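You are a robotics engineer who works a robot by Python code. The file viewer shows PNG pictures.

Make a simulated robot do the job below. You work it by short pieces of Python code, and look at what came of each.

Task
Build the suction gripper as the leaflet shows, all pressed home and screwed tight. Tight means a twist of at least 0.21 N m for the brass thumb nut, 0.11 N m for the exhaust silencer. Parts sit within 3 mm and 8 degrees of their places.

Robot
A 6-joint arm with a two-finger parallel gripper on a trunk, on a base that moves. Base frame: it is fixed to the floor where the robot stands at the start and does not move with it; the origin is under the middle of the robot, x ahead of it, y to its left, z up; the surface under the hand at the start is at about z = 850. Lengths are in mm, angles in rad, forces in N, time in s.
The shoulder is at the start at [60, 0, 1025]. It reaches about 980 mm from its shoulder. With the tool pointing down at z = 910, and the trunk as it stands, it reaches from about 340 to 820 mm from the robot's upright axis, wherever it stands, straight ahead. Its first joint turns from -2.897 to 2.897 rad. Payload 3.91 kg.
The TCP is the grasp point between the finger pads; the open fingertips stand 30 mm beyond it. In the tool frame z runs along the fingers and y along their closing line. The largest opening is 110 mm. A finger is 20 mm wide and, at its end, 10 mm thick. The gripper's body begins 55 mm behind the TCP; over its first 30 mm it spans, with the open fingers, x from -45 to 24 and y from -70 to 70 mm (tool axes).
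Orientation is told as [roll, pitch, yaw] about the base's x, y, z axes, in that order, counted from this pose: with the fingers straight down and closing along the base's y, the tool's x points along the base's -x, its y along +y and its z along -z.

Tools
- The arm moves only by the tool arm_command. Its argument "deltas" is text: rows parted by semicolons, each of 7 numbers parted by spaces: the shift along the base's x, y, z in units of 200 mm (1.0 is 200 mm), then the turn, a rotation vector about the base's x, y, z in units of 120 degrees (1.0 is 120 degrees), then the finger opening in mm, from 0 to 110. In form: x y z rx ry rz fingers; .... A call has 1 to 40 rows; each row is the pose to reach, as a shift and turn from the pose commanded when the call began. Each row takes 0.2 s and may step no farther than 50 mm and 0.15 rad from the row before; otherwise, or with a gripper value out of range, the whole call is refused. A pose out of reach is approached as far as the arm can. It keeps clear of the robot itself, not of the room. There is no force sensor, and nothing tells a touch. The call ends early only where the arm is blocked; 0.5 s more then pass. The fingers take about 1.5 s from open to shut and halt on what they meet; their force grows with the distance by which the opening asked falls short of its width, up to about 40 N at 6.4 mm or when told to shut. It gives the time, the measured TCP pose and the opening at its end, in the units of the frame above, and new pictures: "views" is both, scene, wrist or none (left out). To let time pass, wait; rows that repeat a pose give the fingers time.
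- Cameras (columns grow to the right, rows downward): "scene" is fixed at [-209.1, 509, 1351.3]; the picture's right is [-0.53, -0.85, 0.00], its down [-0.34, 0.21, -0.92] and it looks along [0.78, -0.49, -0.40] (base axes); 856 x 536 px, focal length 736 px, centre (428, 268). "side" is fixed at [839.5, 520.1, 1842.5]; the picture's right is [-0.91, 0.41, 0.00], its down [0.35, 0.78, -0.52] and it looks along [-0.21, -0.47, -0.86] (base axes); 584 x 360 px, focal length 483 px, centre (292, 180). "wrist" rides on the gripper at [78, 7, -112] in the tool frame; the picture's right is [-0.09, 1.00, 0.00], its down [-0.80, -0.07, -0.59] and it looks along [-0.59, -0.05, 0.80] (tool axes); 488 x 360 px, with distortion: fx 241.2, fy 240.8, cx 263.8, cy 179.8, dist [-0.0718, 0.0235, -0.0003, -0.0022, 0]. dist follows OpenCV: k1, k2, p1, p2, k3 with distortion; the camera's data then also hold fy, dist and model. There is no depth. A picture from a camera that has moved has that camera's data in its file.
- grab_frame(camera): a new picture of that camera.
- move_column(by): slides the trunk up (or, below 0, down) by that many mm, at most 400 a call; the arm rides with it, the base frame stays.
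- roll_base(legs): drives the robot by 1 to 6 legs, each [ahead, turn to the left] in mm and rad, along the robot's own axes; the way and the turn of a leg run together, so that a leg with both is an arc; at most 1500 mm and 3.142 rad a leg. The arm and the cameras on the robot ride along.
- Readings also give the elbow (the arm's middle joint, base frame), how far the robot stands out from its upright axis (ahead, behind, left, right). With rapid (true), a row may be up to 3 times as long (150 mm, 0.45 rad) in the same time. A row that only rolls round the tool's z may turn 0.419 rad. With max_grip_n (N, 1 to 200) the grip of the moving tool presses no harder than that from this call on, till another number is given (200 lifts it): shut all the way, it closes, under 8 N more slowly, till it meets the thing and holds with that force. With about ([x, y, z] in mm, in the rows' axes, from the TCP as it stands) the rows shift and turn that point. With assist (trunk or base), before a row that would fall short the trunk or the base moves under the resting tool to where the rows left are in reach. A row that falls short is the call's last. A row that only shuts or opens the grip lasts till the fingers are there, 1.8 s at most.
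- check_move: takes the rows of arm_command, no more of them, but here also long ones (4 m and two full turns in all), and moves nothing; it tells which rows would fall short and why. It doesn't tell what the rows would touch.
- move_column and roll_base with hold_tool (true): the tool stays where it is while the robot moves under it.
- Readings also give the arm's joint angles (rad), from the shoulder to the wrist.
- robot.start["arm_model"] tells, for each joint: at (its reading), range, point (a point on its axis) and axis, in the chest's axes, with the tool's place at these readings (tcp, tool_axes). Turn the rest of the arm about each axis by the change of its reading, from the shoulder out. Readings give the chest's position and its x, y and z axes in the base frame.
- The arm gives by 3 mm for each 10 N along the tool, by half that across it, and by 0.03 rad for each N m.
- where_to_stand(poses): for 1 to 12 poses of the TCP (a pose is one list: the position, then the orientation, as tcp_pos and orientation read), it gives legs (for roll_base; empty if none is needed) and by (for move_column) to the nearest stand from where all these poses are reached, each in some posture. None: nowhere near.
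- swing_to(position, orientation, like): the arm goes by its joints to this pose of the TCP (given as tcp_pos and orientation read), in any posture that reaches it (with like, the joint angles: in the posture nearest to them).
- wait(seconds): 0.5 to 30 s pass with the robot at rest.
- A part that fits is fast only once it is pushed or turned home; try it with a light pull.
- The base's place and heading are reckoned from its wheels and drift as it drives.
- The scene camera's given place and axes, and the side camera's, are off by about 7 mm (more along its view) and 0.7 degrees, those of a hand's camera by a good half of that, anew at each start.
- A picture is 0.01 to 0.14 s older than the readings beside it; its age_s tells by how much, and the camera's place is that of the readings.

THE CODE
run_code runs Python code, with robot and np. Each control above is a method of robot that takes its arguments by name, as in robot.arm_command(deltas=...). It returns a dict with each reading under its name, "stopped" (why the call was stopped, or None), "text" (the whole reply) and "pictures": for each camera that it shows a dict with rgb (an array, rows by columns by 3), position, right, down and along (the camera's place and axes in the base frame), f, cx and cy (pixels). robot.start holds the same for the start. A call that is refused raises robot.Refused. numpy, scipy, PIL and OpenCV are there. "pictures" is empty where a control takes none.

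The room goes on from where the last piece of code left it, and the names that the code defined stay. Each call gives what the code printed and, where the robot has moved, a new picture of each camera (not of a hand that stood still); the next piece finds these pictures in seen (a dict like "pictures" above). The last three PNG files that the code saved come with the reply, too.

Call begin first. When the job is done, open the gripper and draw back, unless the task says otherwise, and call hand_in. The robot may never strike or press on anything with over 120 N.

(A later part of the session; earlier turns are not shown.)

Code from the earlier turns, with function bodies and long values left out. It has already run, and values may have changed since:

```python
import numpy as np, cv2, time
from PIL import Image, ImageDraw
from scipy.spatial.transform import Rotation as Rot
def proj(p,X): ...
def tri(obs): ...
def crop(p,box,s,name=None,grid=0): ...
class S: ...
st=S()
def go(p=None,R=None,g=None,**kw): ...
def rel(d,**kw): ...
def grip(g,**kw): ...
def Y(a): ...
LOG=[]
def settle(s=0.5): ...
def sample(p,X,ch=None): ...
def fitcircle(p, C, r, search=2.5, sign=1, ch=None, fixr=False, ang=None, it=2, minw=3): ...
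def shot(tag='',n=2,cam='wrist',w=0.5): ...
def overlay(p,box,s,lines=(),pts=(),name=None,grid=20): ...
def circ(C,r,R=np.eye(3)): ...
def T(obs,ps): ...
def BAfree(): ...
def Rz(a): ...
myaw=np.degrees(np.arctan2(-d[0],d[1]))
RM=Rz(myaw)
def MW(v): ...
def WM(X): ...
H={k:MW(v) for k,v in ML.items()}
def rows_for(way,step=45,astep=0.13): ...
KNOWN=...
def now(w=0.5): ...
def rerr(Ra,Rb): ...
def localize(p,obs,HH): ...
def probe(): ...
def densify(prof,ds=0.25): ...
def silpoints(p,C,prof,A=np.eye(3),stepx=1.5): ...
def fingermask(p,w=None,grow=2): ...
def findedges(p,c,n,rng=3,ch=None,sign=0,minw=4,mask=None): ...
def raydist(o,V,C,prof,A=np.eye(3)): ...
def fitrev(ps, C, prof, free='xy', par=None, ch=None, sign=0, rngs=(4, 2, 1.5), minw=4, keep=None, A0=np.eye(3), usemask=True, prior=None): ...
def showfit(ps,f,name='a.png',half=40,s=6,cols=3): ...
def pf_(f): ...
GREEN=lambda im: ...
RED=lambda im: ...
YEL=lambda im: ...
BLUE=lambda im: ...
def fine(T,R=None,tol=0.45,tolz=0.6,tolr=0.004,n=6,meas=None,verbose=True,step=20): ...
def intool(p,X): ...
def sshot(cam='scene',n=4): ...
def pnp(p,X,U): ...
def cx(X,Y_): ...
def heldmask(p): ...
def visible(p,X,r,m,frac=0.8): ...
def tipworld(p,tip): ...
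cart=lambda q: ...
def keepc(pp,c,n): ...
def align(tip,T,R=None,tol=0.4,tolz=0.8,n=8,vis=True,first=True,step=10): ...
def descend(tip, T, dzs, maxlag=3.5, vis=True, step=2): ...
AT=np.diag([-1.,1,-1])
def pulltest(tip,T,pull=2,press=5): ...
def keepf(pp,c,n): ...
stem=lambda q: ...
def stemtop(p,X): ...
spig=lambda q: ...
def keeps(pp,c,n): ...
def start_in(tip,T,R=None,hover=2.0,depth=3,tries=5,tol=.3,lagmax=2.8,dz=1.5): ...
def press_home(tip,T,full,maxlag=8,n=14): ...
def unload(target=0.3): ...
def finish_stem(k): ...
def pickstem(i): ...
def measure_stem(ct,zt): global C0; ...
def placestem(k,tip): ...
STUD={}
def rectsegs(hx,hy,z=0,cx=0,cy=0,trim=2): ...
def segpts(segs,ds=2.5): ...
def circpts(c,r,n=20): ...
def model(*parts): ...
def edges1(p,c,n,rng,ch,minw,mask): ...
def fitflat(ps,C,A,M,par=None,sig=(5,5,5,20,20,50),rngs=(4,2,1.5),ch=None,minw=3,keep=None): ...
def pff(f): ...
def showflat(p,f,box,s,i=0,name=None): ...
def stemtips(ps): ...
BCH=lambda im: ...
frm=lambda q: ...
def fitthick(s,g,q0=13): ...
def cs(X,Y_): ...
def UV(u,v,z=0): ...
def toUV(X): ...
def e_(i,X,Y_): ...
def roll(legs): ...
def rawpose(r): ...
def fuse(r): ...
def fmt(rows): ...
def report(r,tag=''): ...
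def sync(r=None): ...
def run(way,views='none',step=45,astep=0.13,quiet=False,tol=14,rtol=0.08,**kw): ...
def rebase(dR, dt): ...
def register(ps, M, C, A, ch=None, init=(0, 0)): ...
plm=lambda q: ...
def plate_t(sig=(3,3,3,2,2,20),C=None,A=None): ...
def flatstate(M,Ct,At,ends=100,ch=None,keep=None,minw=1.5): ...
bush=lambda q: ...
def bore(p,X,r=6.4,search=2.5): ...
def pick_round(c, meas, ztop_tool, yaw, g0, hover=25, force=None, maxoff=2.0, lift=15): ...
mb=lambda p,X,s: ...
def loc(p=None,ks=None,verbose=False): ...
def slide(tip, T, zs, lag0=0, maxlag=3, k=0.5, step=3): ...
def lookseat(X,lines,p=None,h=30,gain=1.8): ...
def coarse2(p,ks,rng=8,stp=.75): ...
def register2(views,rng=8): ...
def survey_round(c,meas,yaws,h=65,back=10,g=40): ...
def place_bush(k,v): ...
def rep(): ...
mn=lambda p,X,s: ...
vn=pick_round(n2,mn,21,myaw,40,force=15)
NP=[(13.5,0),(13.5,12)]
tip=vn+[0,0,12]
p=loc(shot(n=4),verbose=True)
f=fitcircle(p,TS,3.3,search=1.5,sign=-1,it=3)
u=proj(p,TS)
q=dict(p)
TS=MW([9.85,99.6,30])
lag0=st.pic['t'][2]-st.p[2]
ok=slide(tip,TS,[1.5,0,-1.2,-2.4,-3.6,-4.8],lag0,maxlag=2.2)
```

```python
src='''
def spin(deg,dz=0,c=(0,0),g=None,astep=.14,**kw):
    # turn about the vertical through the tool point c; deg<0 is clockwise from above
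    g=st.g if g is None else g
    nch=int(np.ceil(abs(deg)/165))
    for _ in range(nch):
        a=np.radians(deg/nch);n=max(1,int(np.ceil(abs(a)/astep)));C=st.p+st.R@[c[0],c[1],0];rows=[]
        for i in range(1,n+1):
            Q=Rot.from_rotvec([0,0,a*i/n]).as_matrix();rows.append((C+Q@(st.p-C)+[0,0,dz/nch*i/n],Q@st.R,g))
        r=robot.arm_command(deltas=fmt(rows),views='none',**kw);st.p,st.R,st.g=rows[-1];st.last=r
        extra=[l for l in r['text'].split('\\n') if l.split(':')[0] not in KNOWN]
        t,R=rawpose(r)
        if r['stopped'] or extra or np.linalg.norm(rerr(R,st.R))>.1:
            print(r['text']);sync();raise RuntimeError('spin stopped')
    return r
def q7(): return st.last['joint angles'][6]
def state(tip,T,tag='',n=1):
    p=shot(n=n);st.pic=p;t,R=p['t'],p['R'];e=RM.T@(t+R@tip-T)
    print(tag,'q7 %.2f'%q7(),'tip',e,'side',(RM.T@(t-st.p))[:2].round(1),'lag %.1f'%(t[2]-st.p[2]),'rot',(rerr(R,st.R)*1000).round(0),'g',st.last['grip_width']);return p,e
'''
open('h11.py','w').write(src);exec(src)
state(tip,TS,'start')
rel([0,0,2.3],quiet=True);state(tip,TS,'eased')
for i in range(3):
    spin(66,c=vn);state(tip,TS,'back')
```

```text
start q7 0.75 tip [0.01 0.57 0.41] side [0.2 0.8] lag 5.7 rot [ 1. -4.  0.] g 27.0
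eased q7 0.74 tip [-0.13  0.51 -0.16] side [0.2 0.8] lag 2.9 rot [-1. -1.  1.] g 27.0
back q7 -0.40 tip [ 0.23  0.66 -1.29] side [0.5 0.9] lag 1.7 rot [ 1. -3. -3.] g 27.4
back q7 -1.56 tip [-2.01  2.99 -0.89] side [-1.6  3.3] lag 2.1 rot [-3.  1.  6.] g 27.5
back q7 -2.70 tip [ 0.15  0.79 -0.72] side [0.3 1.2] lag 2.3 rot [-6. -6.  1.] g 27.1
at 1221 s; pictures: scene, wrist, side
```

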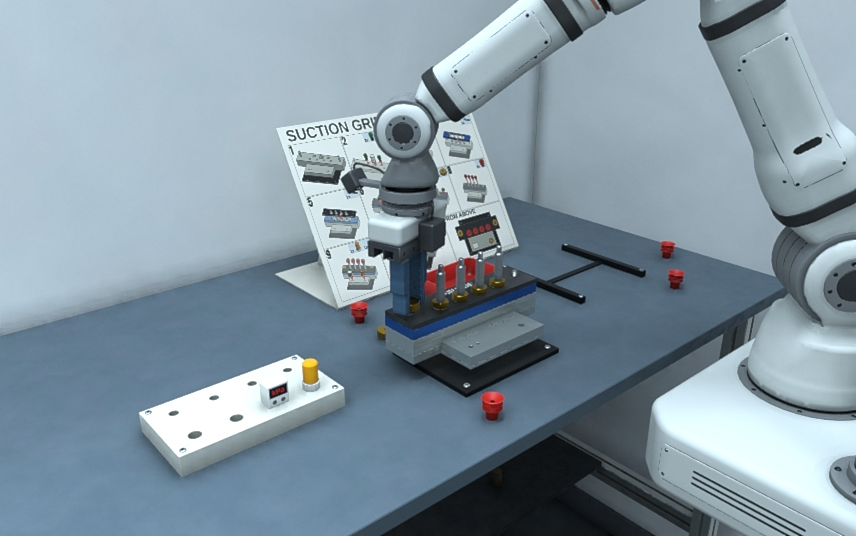

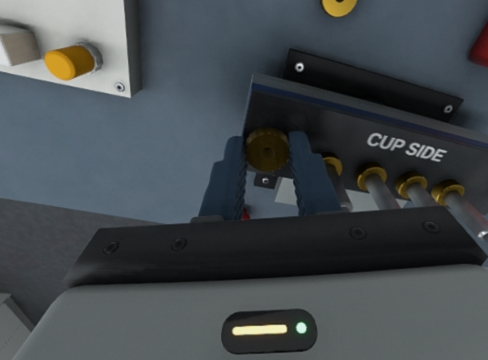

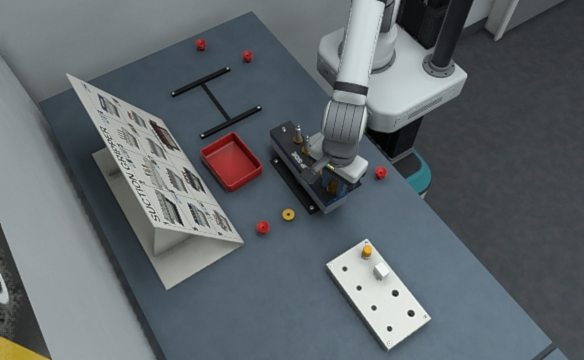

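```python
p=shot(n=4);f=mn(p,tipworld(p,vn),2);print(intool(p,f['C']),f['r'],f['inl'])
q=dict(p);q['rgb']=np.clip(p['rgb']*2,0,255).astype(np.uint8)
overlay(q,(230,110,310,190),10,[circ(tipworld(p,vn),13.5),circ(tipworld(p,vn),4.2),circ(tipworld(p,tip),13.5)],grid=0).save('a.png')
s=sshot(n=12);u=proj(s,TS);q=dict(s);q['rgb']=np.clip(s['rgb']*1.8,0,255).astype(np.uint8)
crop(q,(u[0]-25,u[1]-25,u[0]+25,u[1]+20),18,'b.png')
print(st.last['text'])
```

```text
[ 0.96  0.27 20.74] 3.4191486251808785 0.75
t: 1221.5
tcp_pos: [536.5, 71.6, 974.8]
orientation: [0.009, 0.003, -2.678]
grip_width: 27.1
joint angles: [-0.752, 0.408, 0.0, 1.827, -0.01, 0.908, -2.702]
elbow: [340.2, -173.9, 1377.9]
trunk travel left (down, up): [-450.0, 160.0]
robot x, y, heading: [157.3, -333.2, 0.14]
stands out: [532.0, 260.0, 407.0, 263.0]
chest position: [159.1, -330.2, 1024.7]
chest axes: [[0.9897, 0.1433, -0.0001], [-0.1433, 0.9897, 0.0004], [0.0001, -0.0003, 1.0]]
at 1221 s; pictures: scene, wrist, side, a.png, b.png
```

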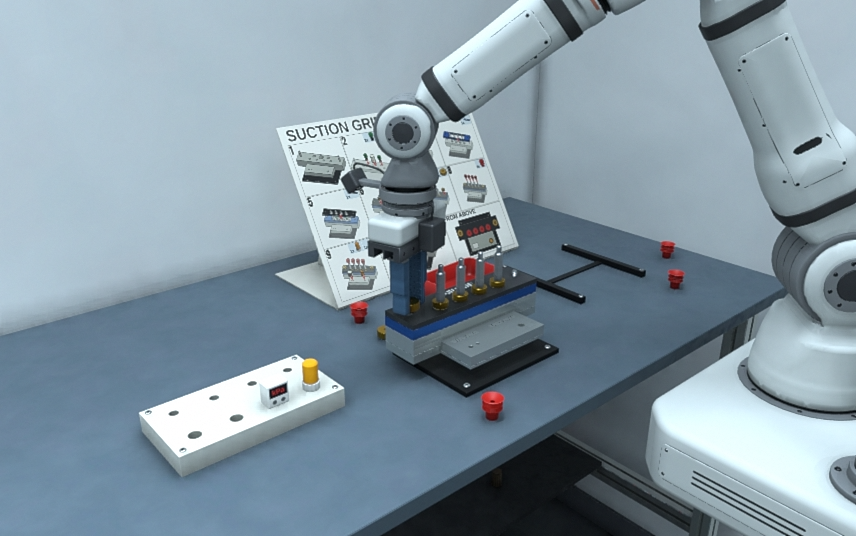

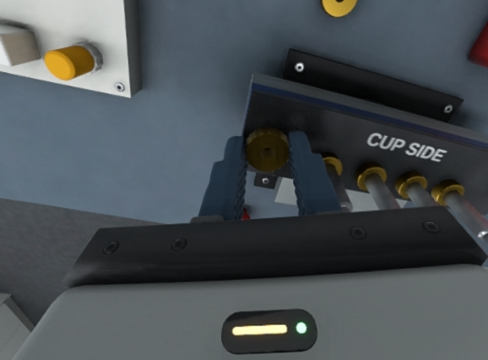

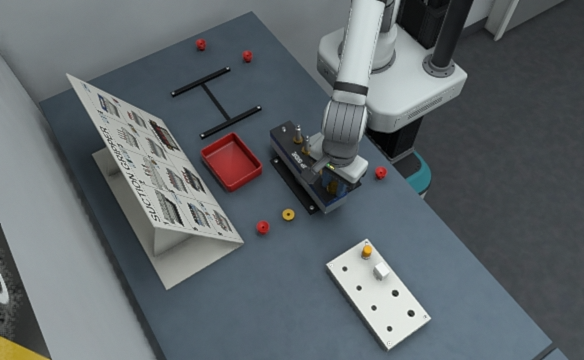

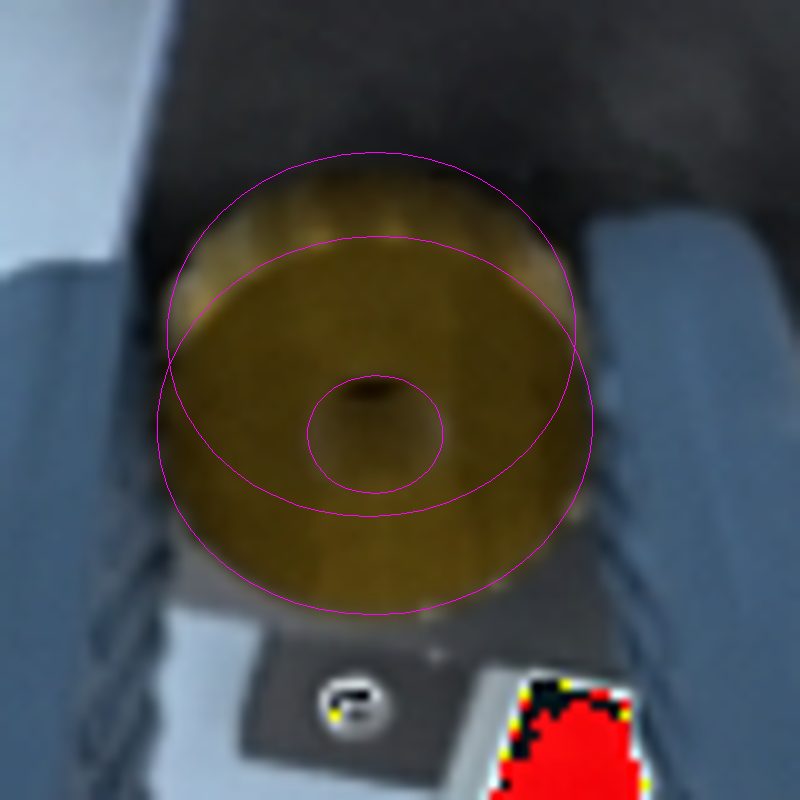

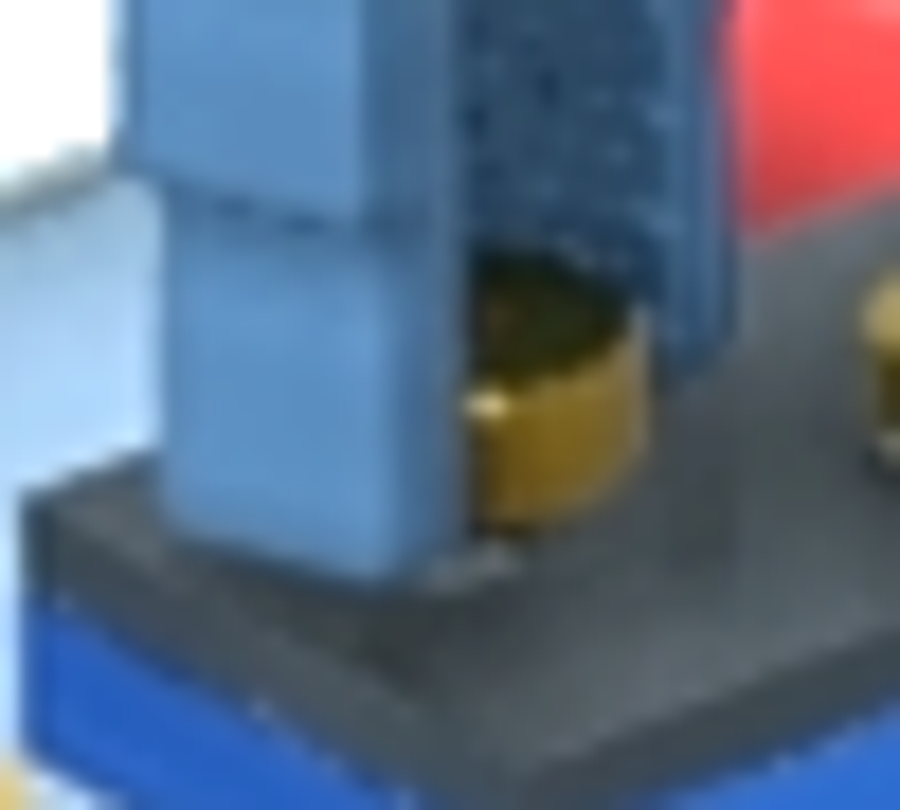

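```python
L=[q for q in LOG[-14:] if 'read' in q]
for q in L: print(q['id'],q['read']['t'],q['read']['tcp_pos'],q['read']['joint angles'],q['read']['chest position'],q['read']['robot x, y, heading'],q['read']['chest axes'][2])
ims=[]
for q in L[-4:-1]:
    qq=dict(q);qq['rgb']=np.clip(q['rgb']*1.6,0,255).astype(np.uint8)
    lines=[circ(H[k]+[0,0,31],10.6) for k in('S1','S2','S3','S4')]+[circ(H[k]+[0,0,82],3.6) for k in('S1','S2','S3','S4')]+[circ(TS+[0,0,11],13.5)]
    ims.append(overlay(qq,(90,30,450,260),3,lines,grid=0))
for im,n in zip(ims,'abc'): im.save(n+'.png')
```

```text
828 1207.2 [537.6, 73.1, 976.1] [-0.75, 0.405, 0.0, 1.822, -0.002, 0.915, 0.745] [158.9, -331.7, 1024.2] [157.3, -333.2, 0.14] [0.0, -0.0003, 1.0]
829 1208.4 [538.1, 72.5, 975.9] [-0.749, 0.405, 0.0, 1.826, -0.002, 0.909, 0.744] [159.1, -331.6, 1024.1] [157.3, -333.2, 0.14] [0.0002, -0.0002, 1.0]
830 1209.2 [538.1, 72.5, 975.9] [-0.749, 0.405, 0.0, 1.827, -0.002, 0.908, 0.745] [159.2, -331.6, 1024.2] [157.3, -333.2, 0.14] [0.0003, -0.0002, 1.0]
831 1210.1 [538.1, 72.6, 975.9] [-0.75, 0.407, 0.0, 1.826, -0.003, 0.909, 0.747] [158.9, -332.0, 1024.2] [157.3, -333.2, 0.14] [-0.0001, -0.0006, 1.0]
832 1211.0 [538.0, 72.5, 975.9] [-0.75, 0.405, 0.0, 1.827, -0.003, 0.906, 0.747] [158.9, -331.9, 1024.2] [157.3, -333.2, 0.14] [-0.0001, -0.0005, 1.0]
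833 1211.5 [538.0, 72.5, 975.9] [-0.75, 0.405, 0.0, 1.827, -0.003, 0.906, 0.747] [158.9, -331.9, 1024.2] [157.3, -333.2, 0.14] [-0.0001, -0.0005, 1.0]
834 1212.5 [538.1, 72.6, 975.9] [-0.75, 0.407, 0.0, 1.826, -0.002, 0.909, 0.745] [159.1, -331.8, 1024.1] [157.3, -333.2, 0.14] [0.0001, -0.0004, 1.0]
835 1215.1 [537.9, 73.3, 973.8] [-0.752, 0.407, 0.0, 1.827, -0.003, 0.906, -0.4] [159.9, -332.2, 1024.1] [157.3, -333.2, 0.14] [0.0005, -0.0002, 1.0]
836 1218.3 [534.5, 74.3, 974.0] [-0.754, 0.408, 0.0, 1.826, -0.002, 0.911, -1.559] [158.8, -329.7, 1024.7] [157.3, -333.2, 0.14] [-0.0002, 0.0002, 1.0]
837 1221.0 [536.5, 71.6, 974.8] [-0.752, 0.408, 0.0, 1.827, -0.01, 0.908, -2.702] [159.1, -330.2, 1024.7] [157.3, -333.2, 0.14] [0.0001, -0.0003, 1.0]
841 1221.5 [536.5, 71.6, 974.8] [-0.752, 0.408, 0.0, 1.827, -0.01, 0.908, -2.702] [159.1, -330.2, 1024.7] [157.3, -333.2, 0.14] [0.0001, -0.0003, 1.0]
at 1221 s; pictures: a.png, b.png, c.png
```

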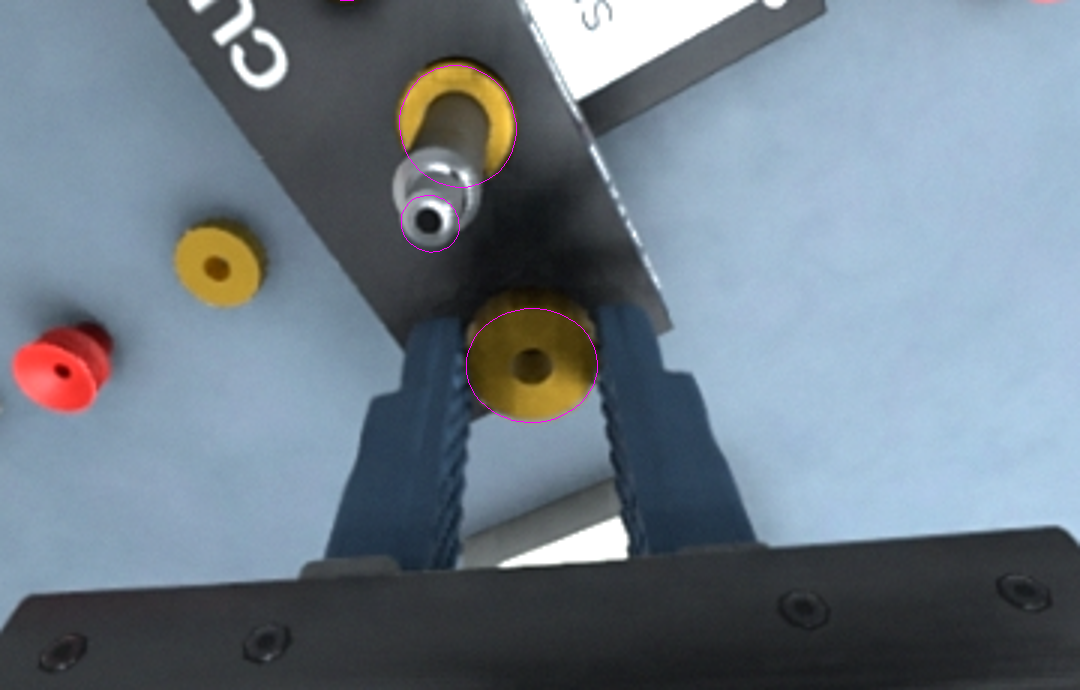

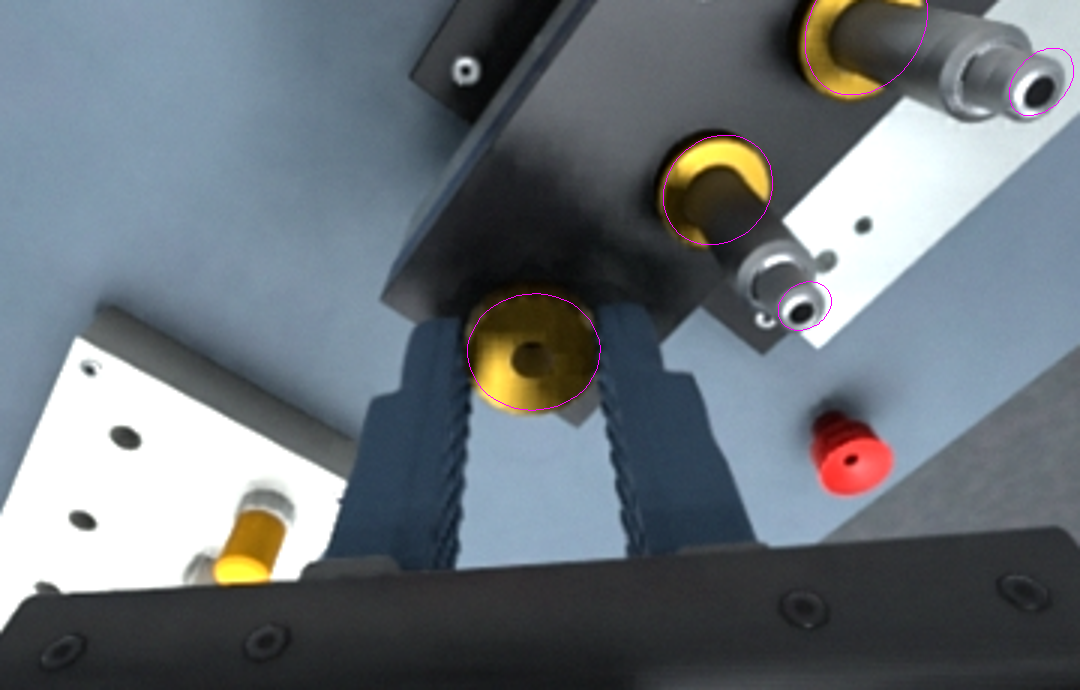

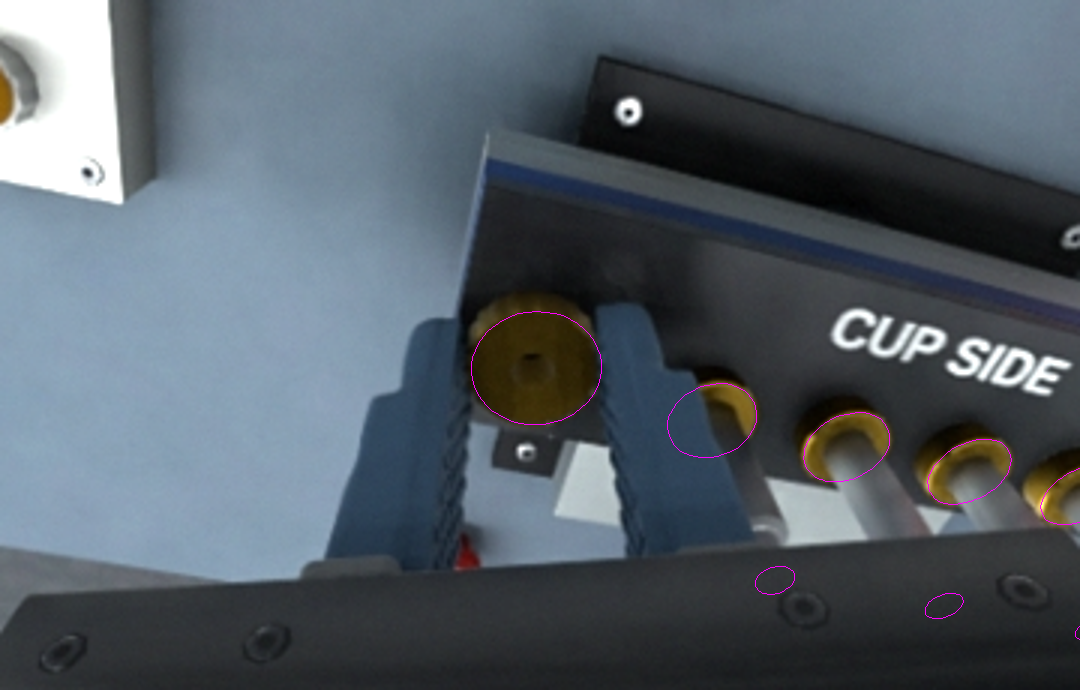

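```python
def nutstrip(p,top,r=13.4):
    # unwrapped knurl on the camera's side, in tool axes
    th=np.radians(np.linspace(-60,60,240));zz=np.linspace(1,9,12)
    X=np.array([[tipworld(p,[top[0]+r*np.cos(a),top[1]+r*np.sin(a),top[2]+z]) for a in th] for z in zz])
    return sample(p,X)[0]
ims=[]
for i in range(4):
    spin(-20,c=vn);p,e=state(tip,TS,'cw',n=3)
    qq=dict(p);qq['rgb']=np.clip(p['rgb']*2.,0,255).astype(np.uint8);ims.append(np.array(crop(qq,(235,115,300,180),6)))
Image.fromarray(np.hstack(ims)).save('a.png')
```

```text
cw q7 -2.36 tip [ 0.05  0.87 -0.84] side [0.3 1.3] lag 2.2 rot [-6. -3.  8.] g 27.1
cw q7 -2.01 tip [-0.32  1.03 -0.52] side [-0.   1.5] lag 2.5 rot [-6. -2.  6.] g 27.2
cw q7 -1.66 tip [ 0.28 -0.07 -0.73] side [0.6 0.3] lag 2.3 rot [-5. -1.  3.] g 27.2
cw q7 -1.31 tip [ 0.64  0.19 -1.24] side [1.  0.7] lag 1.8 rot [-8.  1.  3.] g 27.2
at 1227 s; pictures: scene, wrist, side, a.png
```

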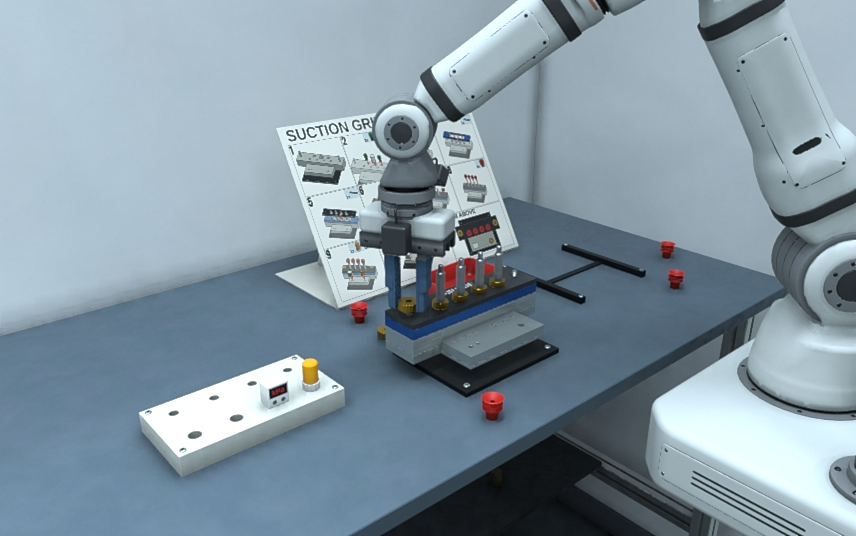

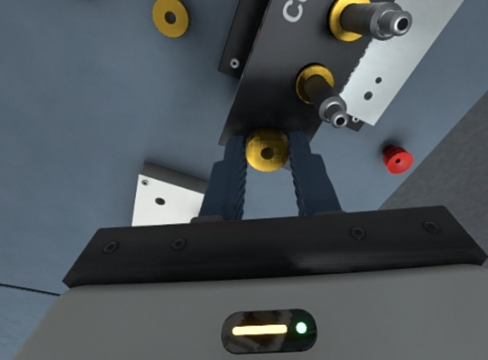

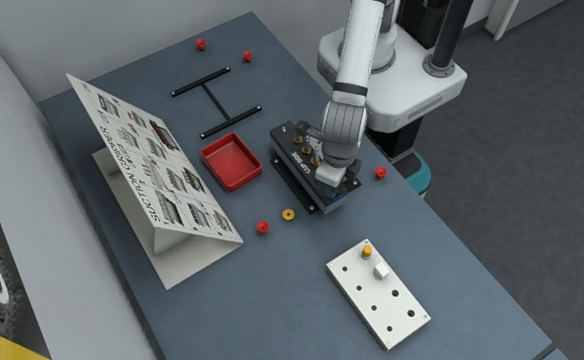

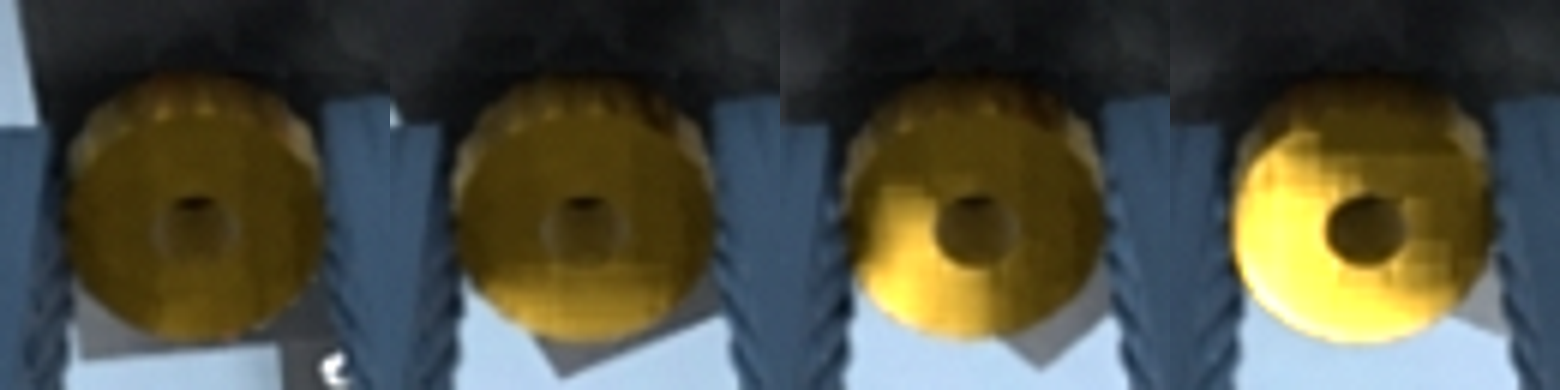

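```python
ims=[]
for i in range(4):
    spin(-59,dz=-.25,c=vn);p,e=state(tip,TS,'cw',n=3)
    qq=dict(p);qq['rgb']=np.clip(p['rgb']*2.,0,255).astype(np.uint8);ims.append(np.array(crop(qq,(235,115,300,180),6)))
    if i>=1:
        p=loc(p);print('   vis',RM.T@(tipworld(p,tip)-TS),list(p['obs']))
Image.fromarray(np.hstack(ims)).save('a.png')
```

```text
cw q7 -0.29 tip [ 1.1   0.63 -0.68] side [1.4 0.9] lag 2.6 rot [-2.  0.  7.] g 27.2
cw q7 0.74 tip [ 1.1   0.46 -1.56] side [1.6 0.8] lag 2.0 rot [-4.  4.  5.] g 27.2
   vis [ 0.53 -0.14 -3.33] ['EX', 'P1', 'P2']
cw q7 1.78 tip [ 0.78  0.68 -1.32] side [1. 1.] lag 2.5 rot [-1. -5.  6.] g 26.8
   vis [ 0.07  0.98 -1.46] ['P1', 'P2', 'B1']
cw q7 2.80 tip [ 0.65  0.8  -2.06] side [0.8 1. ] lag 2.0 rot [ 1. -5.  7.] g 26.8
   vis [ 0.65  0.8  -2.06] []
at 1237 s; pictures: scene, wrist, side, a.png
```

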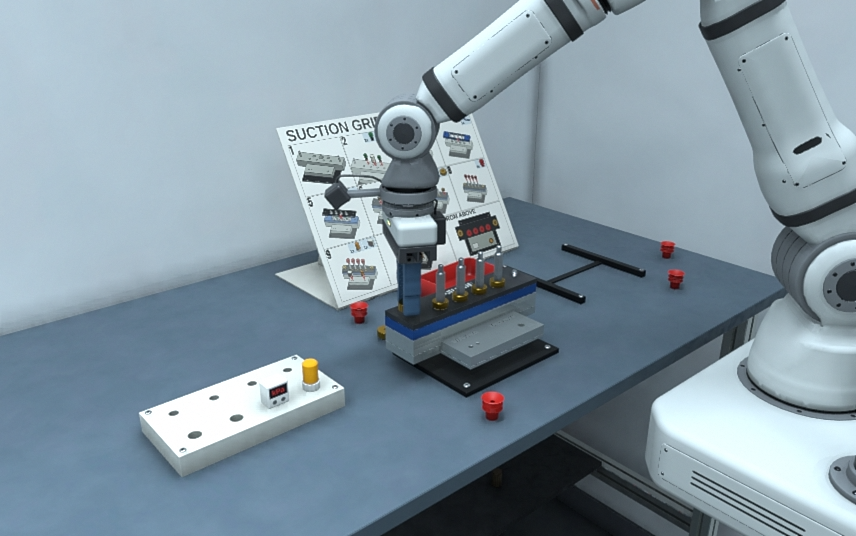

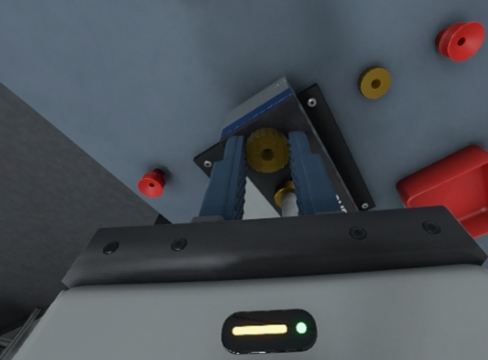

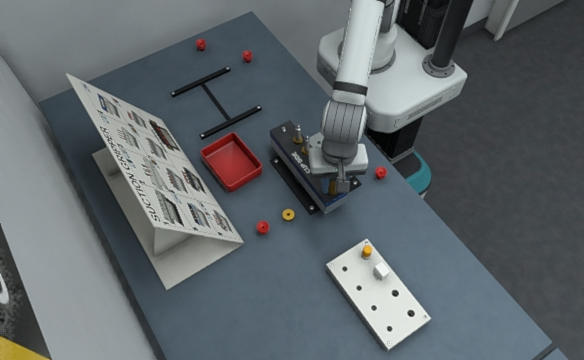

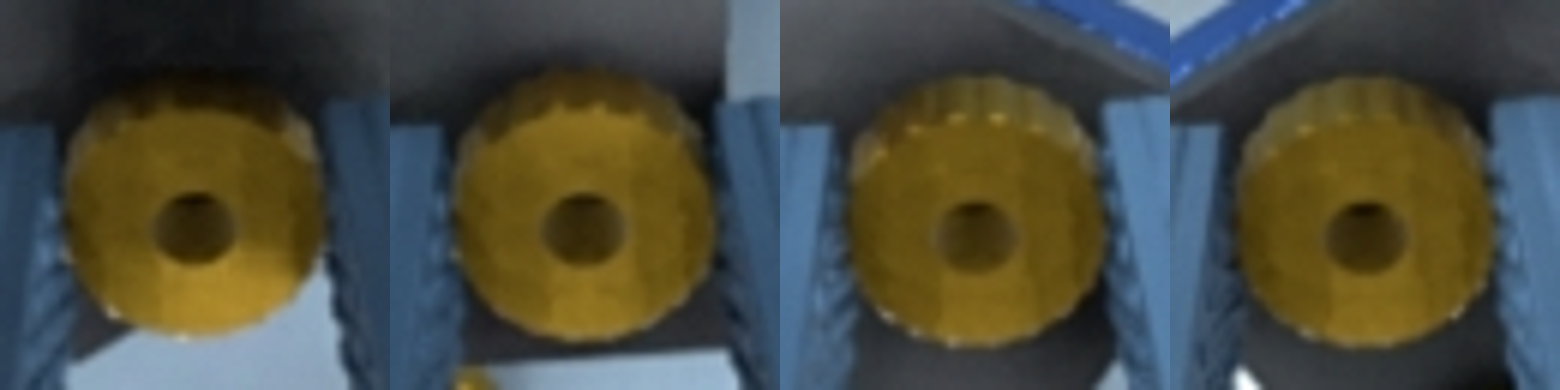

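```python
rel([0,0,2],quiet=True);state(tip,TS,'unloaded')
rel([0,0,2.5],quiet=True);p,e=state(tip,TS,'pulled',n=3)
f=fitcircle(p,tipworld(p,vn),13.4,search=1.5,sign=-1,ch=YEL,it=3,minw=2);print(intool(p,f['C']),f['r'],f['inl'])
rel([0,0,-2.3],quiet=True);state(tip,TS,'back')
```

```text
unloaded q7 2.81 tip [ 0.57  0.37 -2.45] side [0.8 0.7] lag -0.4 rot [-2. -4.  4.] g 26.8
pulled q7 2.81 tip [ 0.98  0.8  -2.21] side [1.2 1.1] lag -2.7 rot [-3. -5.  5.] g 26.8
[-0.27  0.18 20.73] 13.72138668726976 0.75
back q7 2.81 tip [ 1.08  0.64 -2.14] side [1.3 1. ] lag -0.3 rot [-4. -5.  3.] g 26.8
at 1240 s; pictures: scene, wrist, side
```

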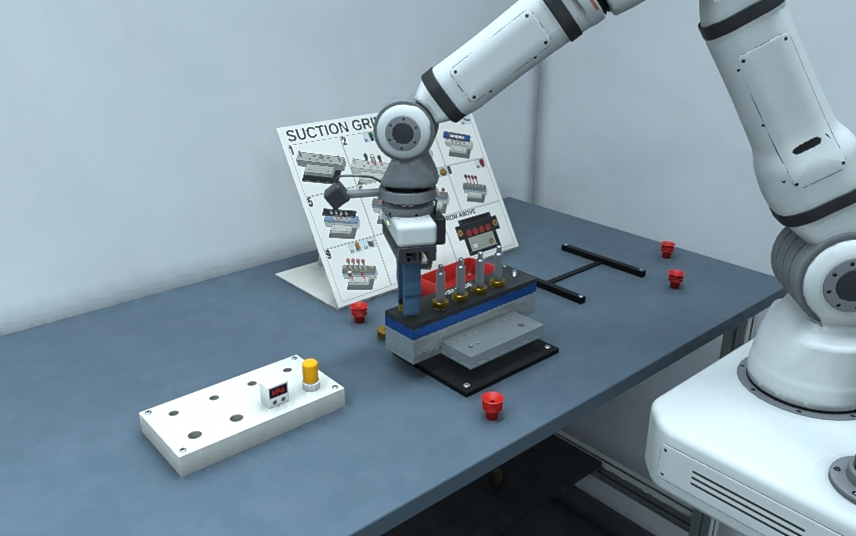

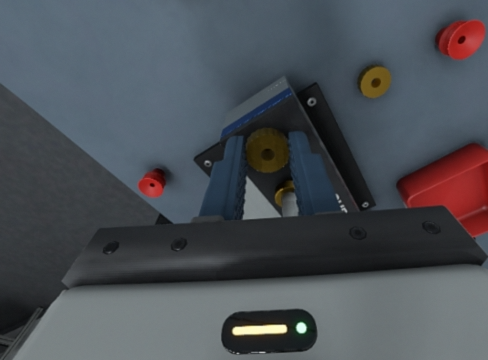

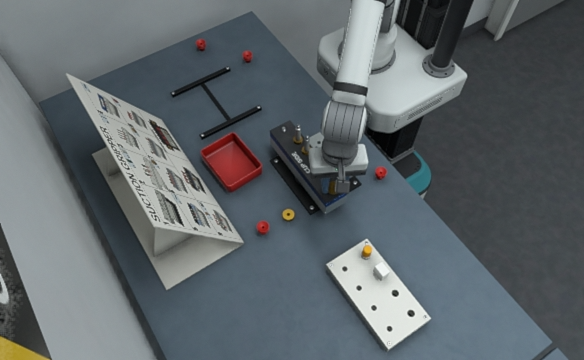

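```python
src='''
def rewind(gopen,to=-2.8):
    grip(gopen,quiet=True);settle(.5)
    spin(np.degrees(q7()-to),astep=.3)
def shut(force):
    grip(0,quiet=True,max_grip_n=force);settle(1.)
def stroke(tip,T,pitch,parts=4,to=2.8,maxtw=.016,pics=None):
    a=np.degrees(to-q7())/parts;es=[]
    for i in range(parts):
        spin(-a,dz=-pitch*a/360);p,e=state(tip,T,'  cw',n=2);es.append(np.r_[RM.T@(p['t']-st.p),e[2]])
        if pics is not None:
            qq=dict(p);qq['rgb']=np.clip(p['rgb']*2.,0,255).astype(np.uint8);pics.append(np.array(crop(qq,(235,115,300,180),5)))
        if rerr(p['R'],st.R)[2]>maxtw: print('  twist!');return False,np.mean(es,0)
    return True,np.mean(es,0)
'''
open('h12.py','w').write(src);exec(src)
tip=np.array([0,0,32.73])
grip(33,quiet=True);rel(RM@[.8,.7,0],quiet=True)
rewind(33);state(tip,TS,'rewound')
shut(15);state(tip,TS,'shut');pics=[]
ok,m=stroke(tip,TS,1.25,pics=pics);print(m)
Image.fromarray(np.hstack(pics)).save('a.png')
```

```text
rewound q7 -2.80 tip [0.07 1.26 1.26] side [-0.2  1.1] lag 3.1 rot [-2. -1. -0.] g 32.8
shut q7 -2.80 tip [ 0.45 -0.08  0.94] side [ 0.2 -0. ] lag 2.8 rot [-8. -0.  1.] g 27.2
  cw q7 -1.41 tip [ 0.87 -0.11  1.16] side [ 0.7 -0.1] lag 3.3 rot [-7.  2.  3.] g 27.2
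  cw q7 -0.00 tip [1.   0.64 0.37] side [0.6 0.5] lag 2.8 rot [-1. -3.  0.] g 27.2
  cw q7 1.40 tip [ 0.57 -0.28  0.12] side [ 0.4 -0.2] lag 2.8 rot [-8.  2.  2.] g 27.1
  cw q7 2.79 tip [ 0.6   0.21 -0.63] side [ 0.4 -0. ] lag 2.3 rot [1. 1. 2.] g 26.5
[0.52 0.02 2.79 0.26]
at 1263 s; pictures: scene, wrist, side, a.png
```

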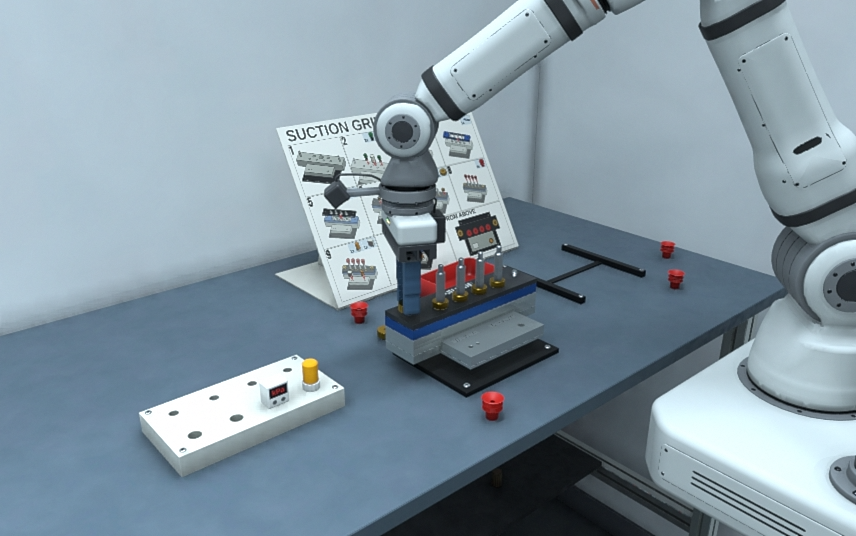

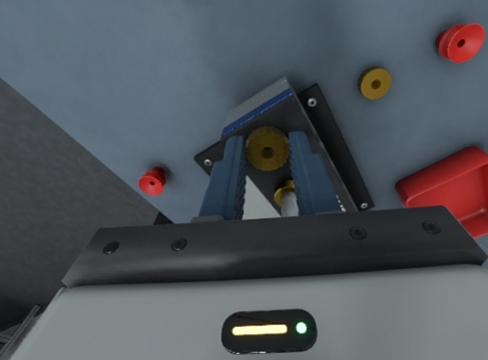

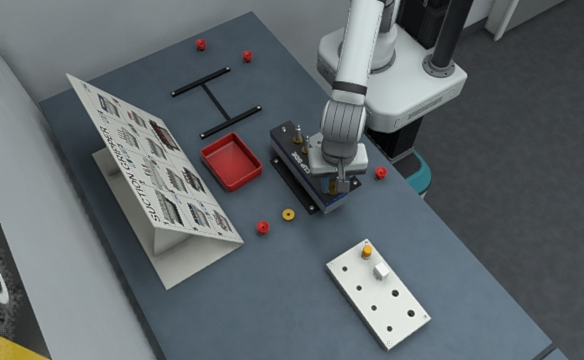

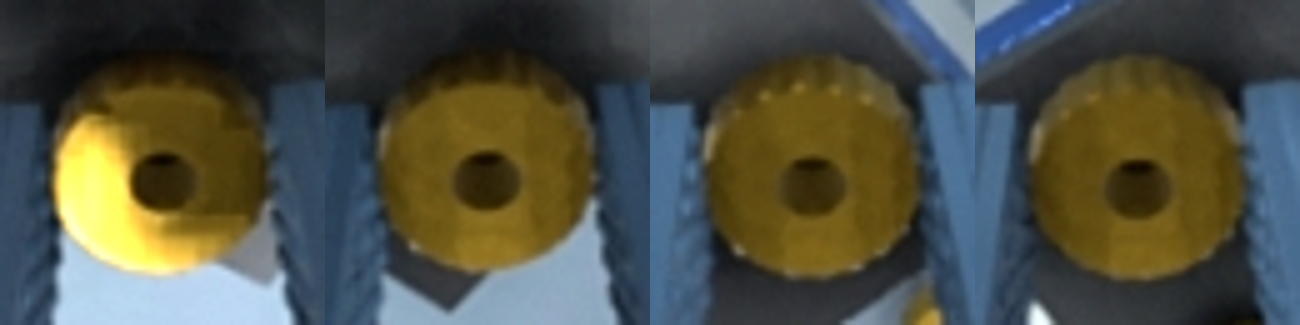

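```python
grip(33,quiet=True);state(tip,TS,'open');print(st.last['text'])
rel([0,0,15],quiet=True);state(tip,TS,'up')
spin(120,astep=.3);p,e=state(tip,TS,'turned',n=4)
p=loc(p,verbose=True)
rel([0,0,-15],step=5,quiet=True);p,e=state(tip,TS,'down',n=4)
s=sshot(n=12);u=proj(s,TS);q=dict(s);q['rgb']=np.clip(s['rgb']*1.8,0,255).astype(np.uint8)
crop(q,(u[0]-25,u[1]-25,u[0]+25,u[1]+20),18,'b.png')
```

```text
open q7 2.79 tip [ 0.11  1.52 -0.22] side [-0.2  1.2] lag 2.7 rot [2. 0. 3.] g 32.8
t: 1264.5
tcp_pos: [536.2, 73.7, 975.1]
orientation: [0.0, 0.001, -1.897]
grip_width: 32.8
joint angles: [-0.75, 0.407, 0.0, 1.827, 0.002, 0.906, 2.791]
elbow: [338.5, -169.9, 1377.5]
trunk travel left (down, up): [-450.0, 160.0]
robot x, y, heading: [157.3, -333.2, 0.14]
stands out: [496.0, 260.0, 439.0, 263.0]
chest position: [160.3, -331.5, 1025.0]
chest axes: [[0.9897, 0.1433, -0.0001], [-0.1433, 0.9897, -0.0001], [0.0001, 0.0001, 1.0]]
up q7 2.79 tip [ 1.2   1.44 14.7 ] side [0.9 1.2] lag 2.6 rot [1. 0. 2.] g 32.8
turned q7 0.70 tip [ 1.4   1.72 15.43] side [1.1 1.4] lag 3.4 rot [ 4. -1.  0.] g 32.8
loc ['EX', 'P1', 'P2'] [-0.78 -0.59 -1.65  0.36 -0.02  0.53] 0.05612503017388681
down q7 0.70 tip [ 0.75  1.74 -0.86] side [0.5 1.5] lag 2.1 rot [ 2.  0. -1.] g 32.8
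at 1269 s; pictures: scene, wrist, side, b.png
```

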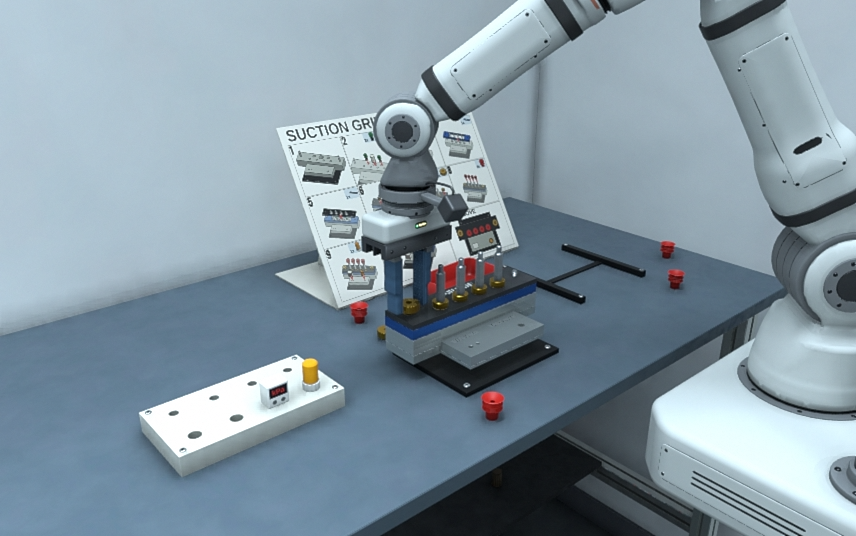

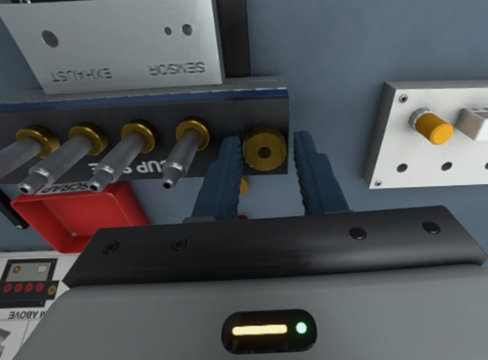

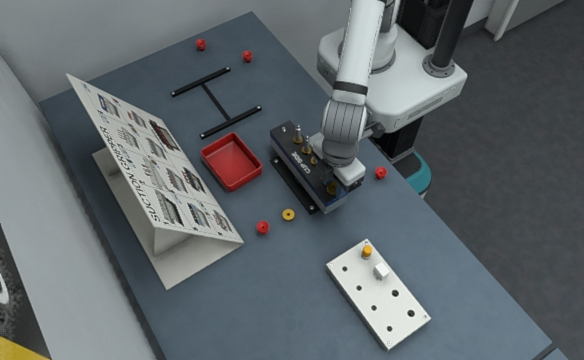

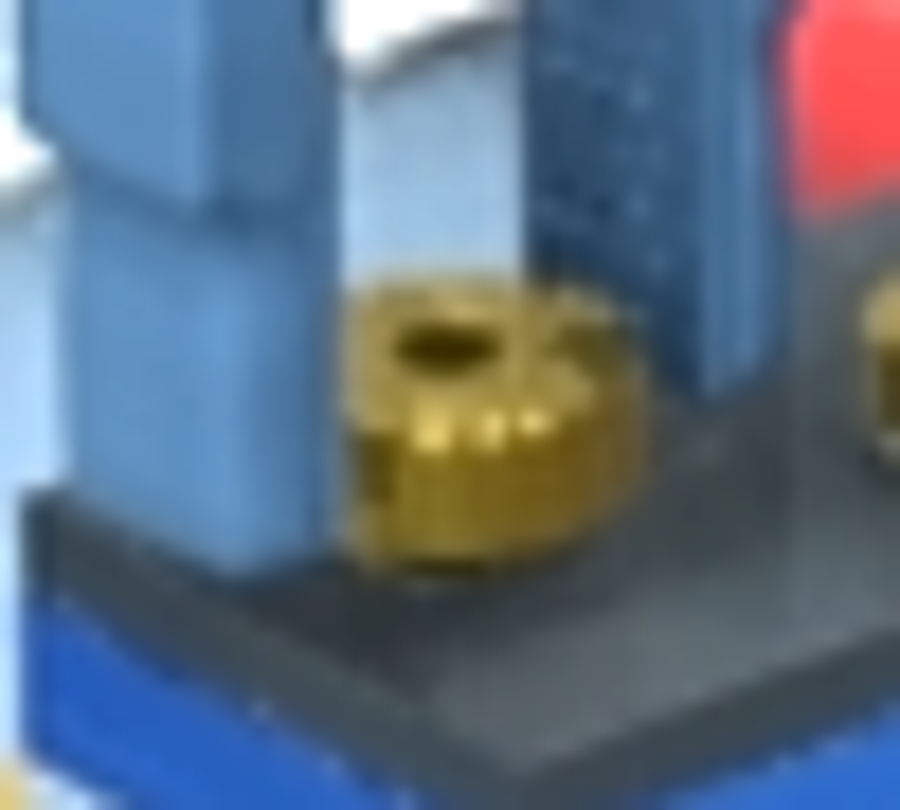

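```python
src='''
def nutfit(ps,X):
    f=fitrev(ps,X,[(12.6,-11.2),(13.45,-10.4),(13.45,-.8),(12.6,0)],free='xyz',ch=YEL,rngs=(4,2,1.5),minw=2);return f
def rewind_look(X,gopen=34,stops=(2.8,.9,-1.,-2.8)):
    grip(gopen,quiet=True);ps=[];off=[]
    for a in stops:
        if abs(q7()-a)>.1: spin(np.degrees(q7()-a),astep=.3)
        p=shot(n=2);ps.append(p);off.append(np.r_[p['t']-st.p,rerr(p['R'],st.R)*1000])
    f=nutfit(ps,X);off=np.mean(off,0)
    print('nut top',WM(f['C']),'inl %.2f'%f['inl'],'free offset',off.round(1));return f,ps,off
'''
open('h13.py','w').write(src);exec(src)
st.p=st.p+RM@[.7,1.3,2.7]
rel(RM@[-.3,-1.,0],quiet=True)
f,ps,off=rewind_look(TS+[0,0,8],stops=(2.8,.9,-1,-2.8))
showfit(ps,f,half=30,s=6,cols=4)
print(WM(st.p))
```

```text
nut top [10.92 99.73 40.21] inl 0.73 free offset [ 0.6 -0.1 -1.   0.4 -0.1  3.7]
[ 10.52 100.12  62.48]
at 1280 s; pictures: scene, wrist, side, a.png
```

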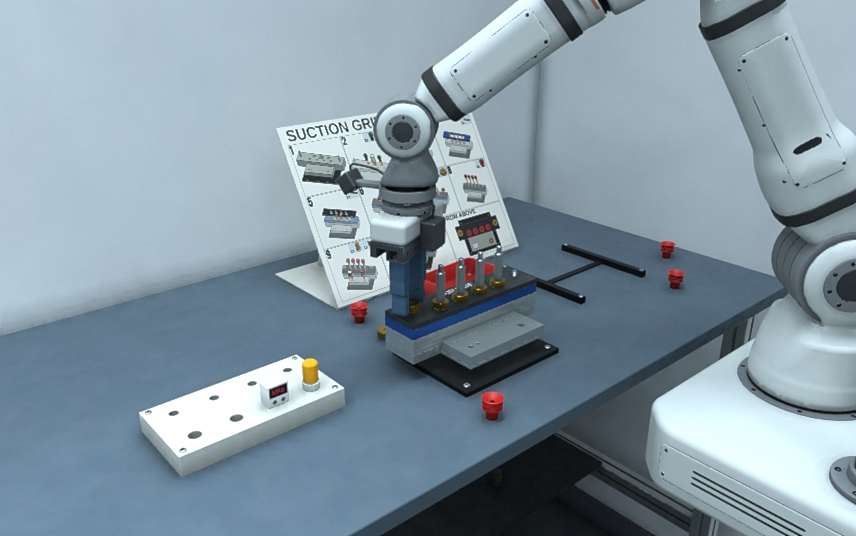

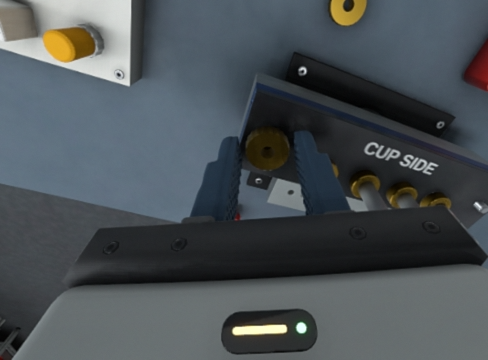

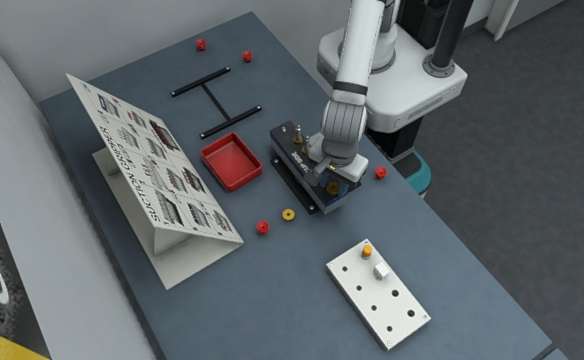

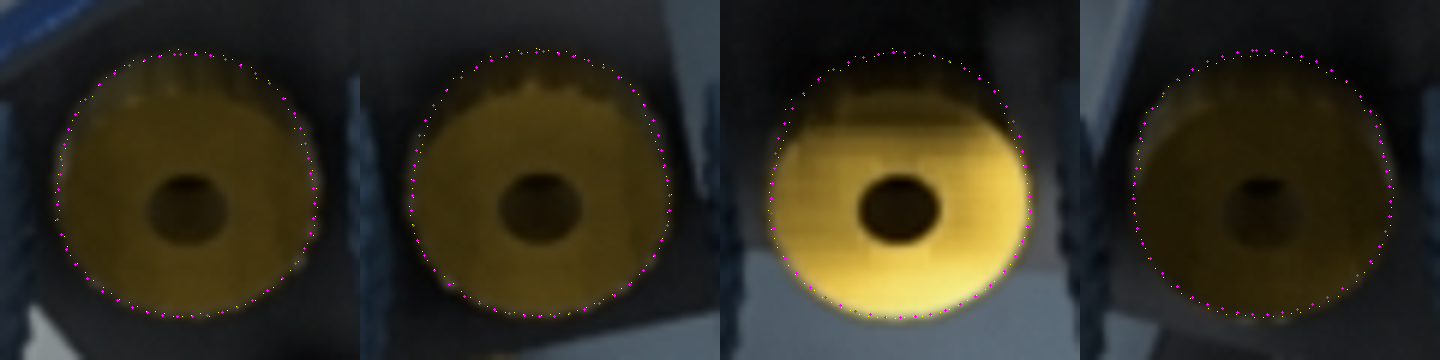

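```python
def boretri(ps,X):
    obs=[]
    for p in ps:
        f=fitcircle(p,X,4.2,search=1.5,sign=1,minw=1.5,it=3,fixr=True)
        if f and f['inl']>.7: obs.append((p,f['uv']))
    if len(obs)<2: return None
    Z,e=tri(obs);print('   bore',WM(Z),e);return Z
boretri(ps,f['C'])
def cycle(f,off,force=15,pitch=1.25,ztool=21.5,maxtw=.016):
    X=f['C'];st.p=st.p+off[:3]
    go(X+[0,0,ztool],quiet=True,step=3);state(tip,TS,'centred')
    shut(force);state(tip,TS,'shut')
    ok,m=stroke(tip,TS,pitch,maxtw=maxtw+off[5]/1000)
    if not ok: return ok,f,None,off
    f,ps,off=rewind_look(X-[0,0,pitch*.9]);boretri(ps,f['C']);return ok,f,ps,off
for i in range(2):
    ok,f,ps,off=cycle(f,off)
    if not ok: break
```

```text
bore [10.85 99.63 39.65] [0.3, 0.18, 0.29, 0.5]
centred q7 -2.79 tip [ 0.15 -0.38 -0.9 ] side [-1.  -0.4] lag 0.1 rot [-3. -4.  2.] g 33.8
shut q7 -2.80 tip [ 0.15  0.5  -0.65] side [-0.9  0.4] lag 0.4 rot [-2.  1.  4.] g 27.0
  cw q7 -1.40 tip [ 0.88  0.24 -0.52] side [-0.3  0.2] lag 0.8 rot [-2. -4.  3.] g 27.0
  cw q7 0.00 tip [ 1.59  0.21 -1.29] side [ 0.5 -0.1] lag 0.3 rot [ 4. -1. -3.] g 27.0
  cw q7 1.40 tip [ 1.22  0.01 -1.4 ] side [ 0.3 -0.1] lag 0.5 rot [0. 4. 5.] g 27.0
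  cw q7 2.81 tip [ 0.82 -0.19 -2.07] side [-0.2 -0.3] lag 0.1 rot [ 0.  0. -4.] g 27.0
nut top [10.58 99.38 38.65] inl 0.70 free offset [-0.3  0.1  0.2 -0.1 -1.4  2.4]
   bore [10.59 99.57 38.26] [0.29, 0.52, 0.49, 0.29]
centred q7 -2.80 tip [ 1.19  0.05 -2.14] side [0.4 0.3] lag 0.4 rot [ 0. -2.  4.] g 34.3
shut q7 -2.80 tip [ 0.84 -0.11 -3.07] side [0.1 0.2] lag -0.5 rot [-1.  0.  4.] g 27.1
  cw q7 -1.40 tip [ 0.28  0.46 -3.09] side [-0.4  0.7] lag -0.2 rot [-0.  1. -4.] g 26.8
  cw q7 0.00 tip [ 1.01  0.62 -3.36] side [0.3 0.8] lag -0.2 rot [ 1.  1. -3.] g 26.8
  cw q7 1.40 tip [ 1.55  0.02 -3.5 ] side [0.6 0.1] lag -0.1 rot [ 4. -5.  2.] g 26.8
  cw q7 2.80 tip [ 0.69 -0.19 -3.26] side [-0.2 -0. ] lag 0.4 rot [ 2. -4.  5.] g 26.8
nut top [10.53 99.72 37.82] inl 0.78 free offset [-0.6 -0.1 -0.2  0.3 -1.3  1.8]
   bore [10.57 99.62 36.97] [0.27, 0.13, 0.08, 0.41]
at 1329 s; pictures: scene, wrist, side
```

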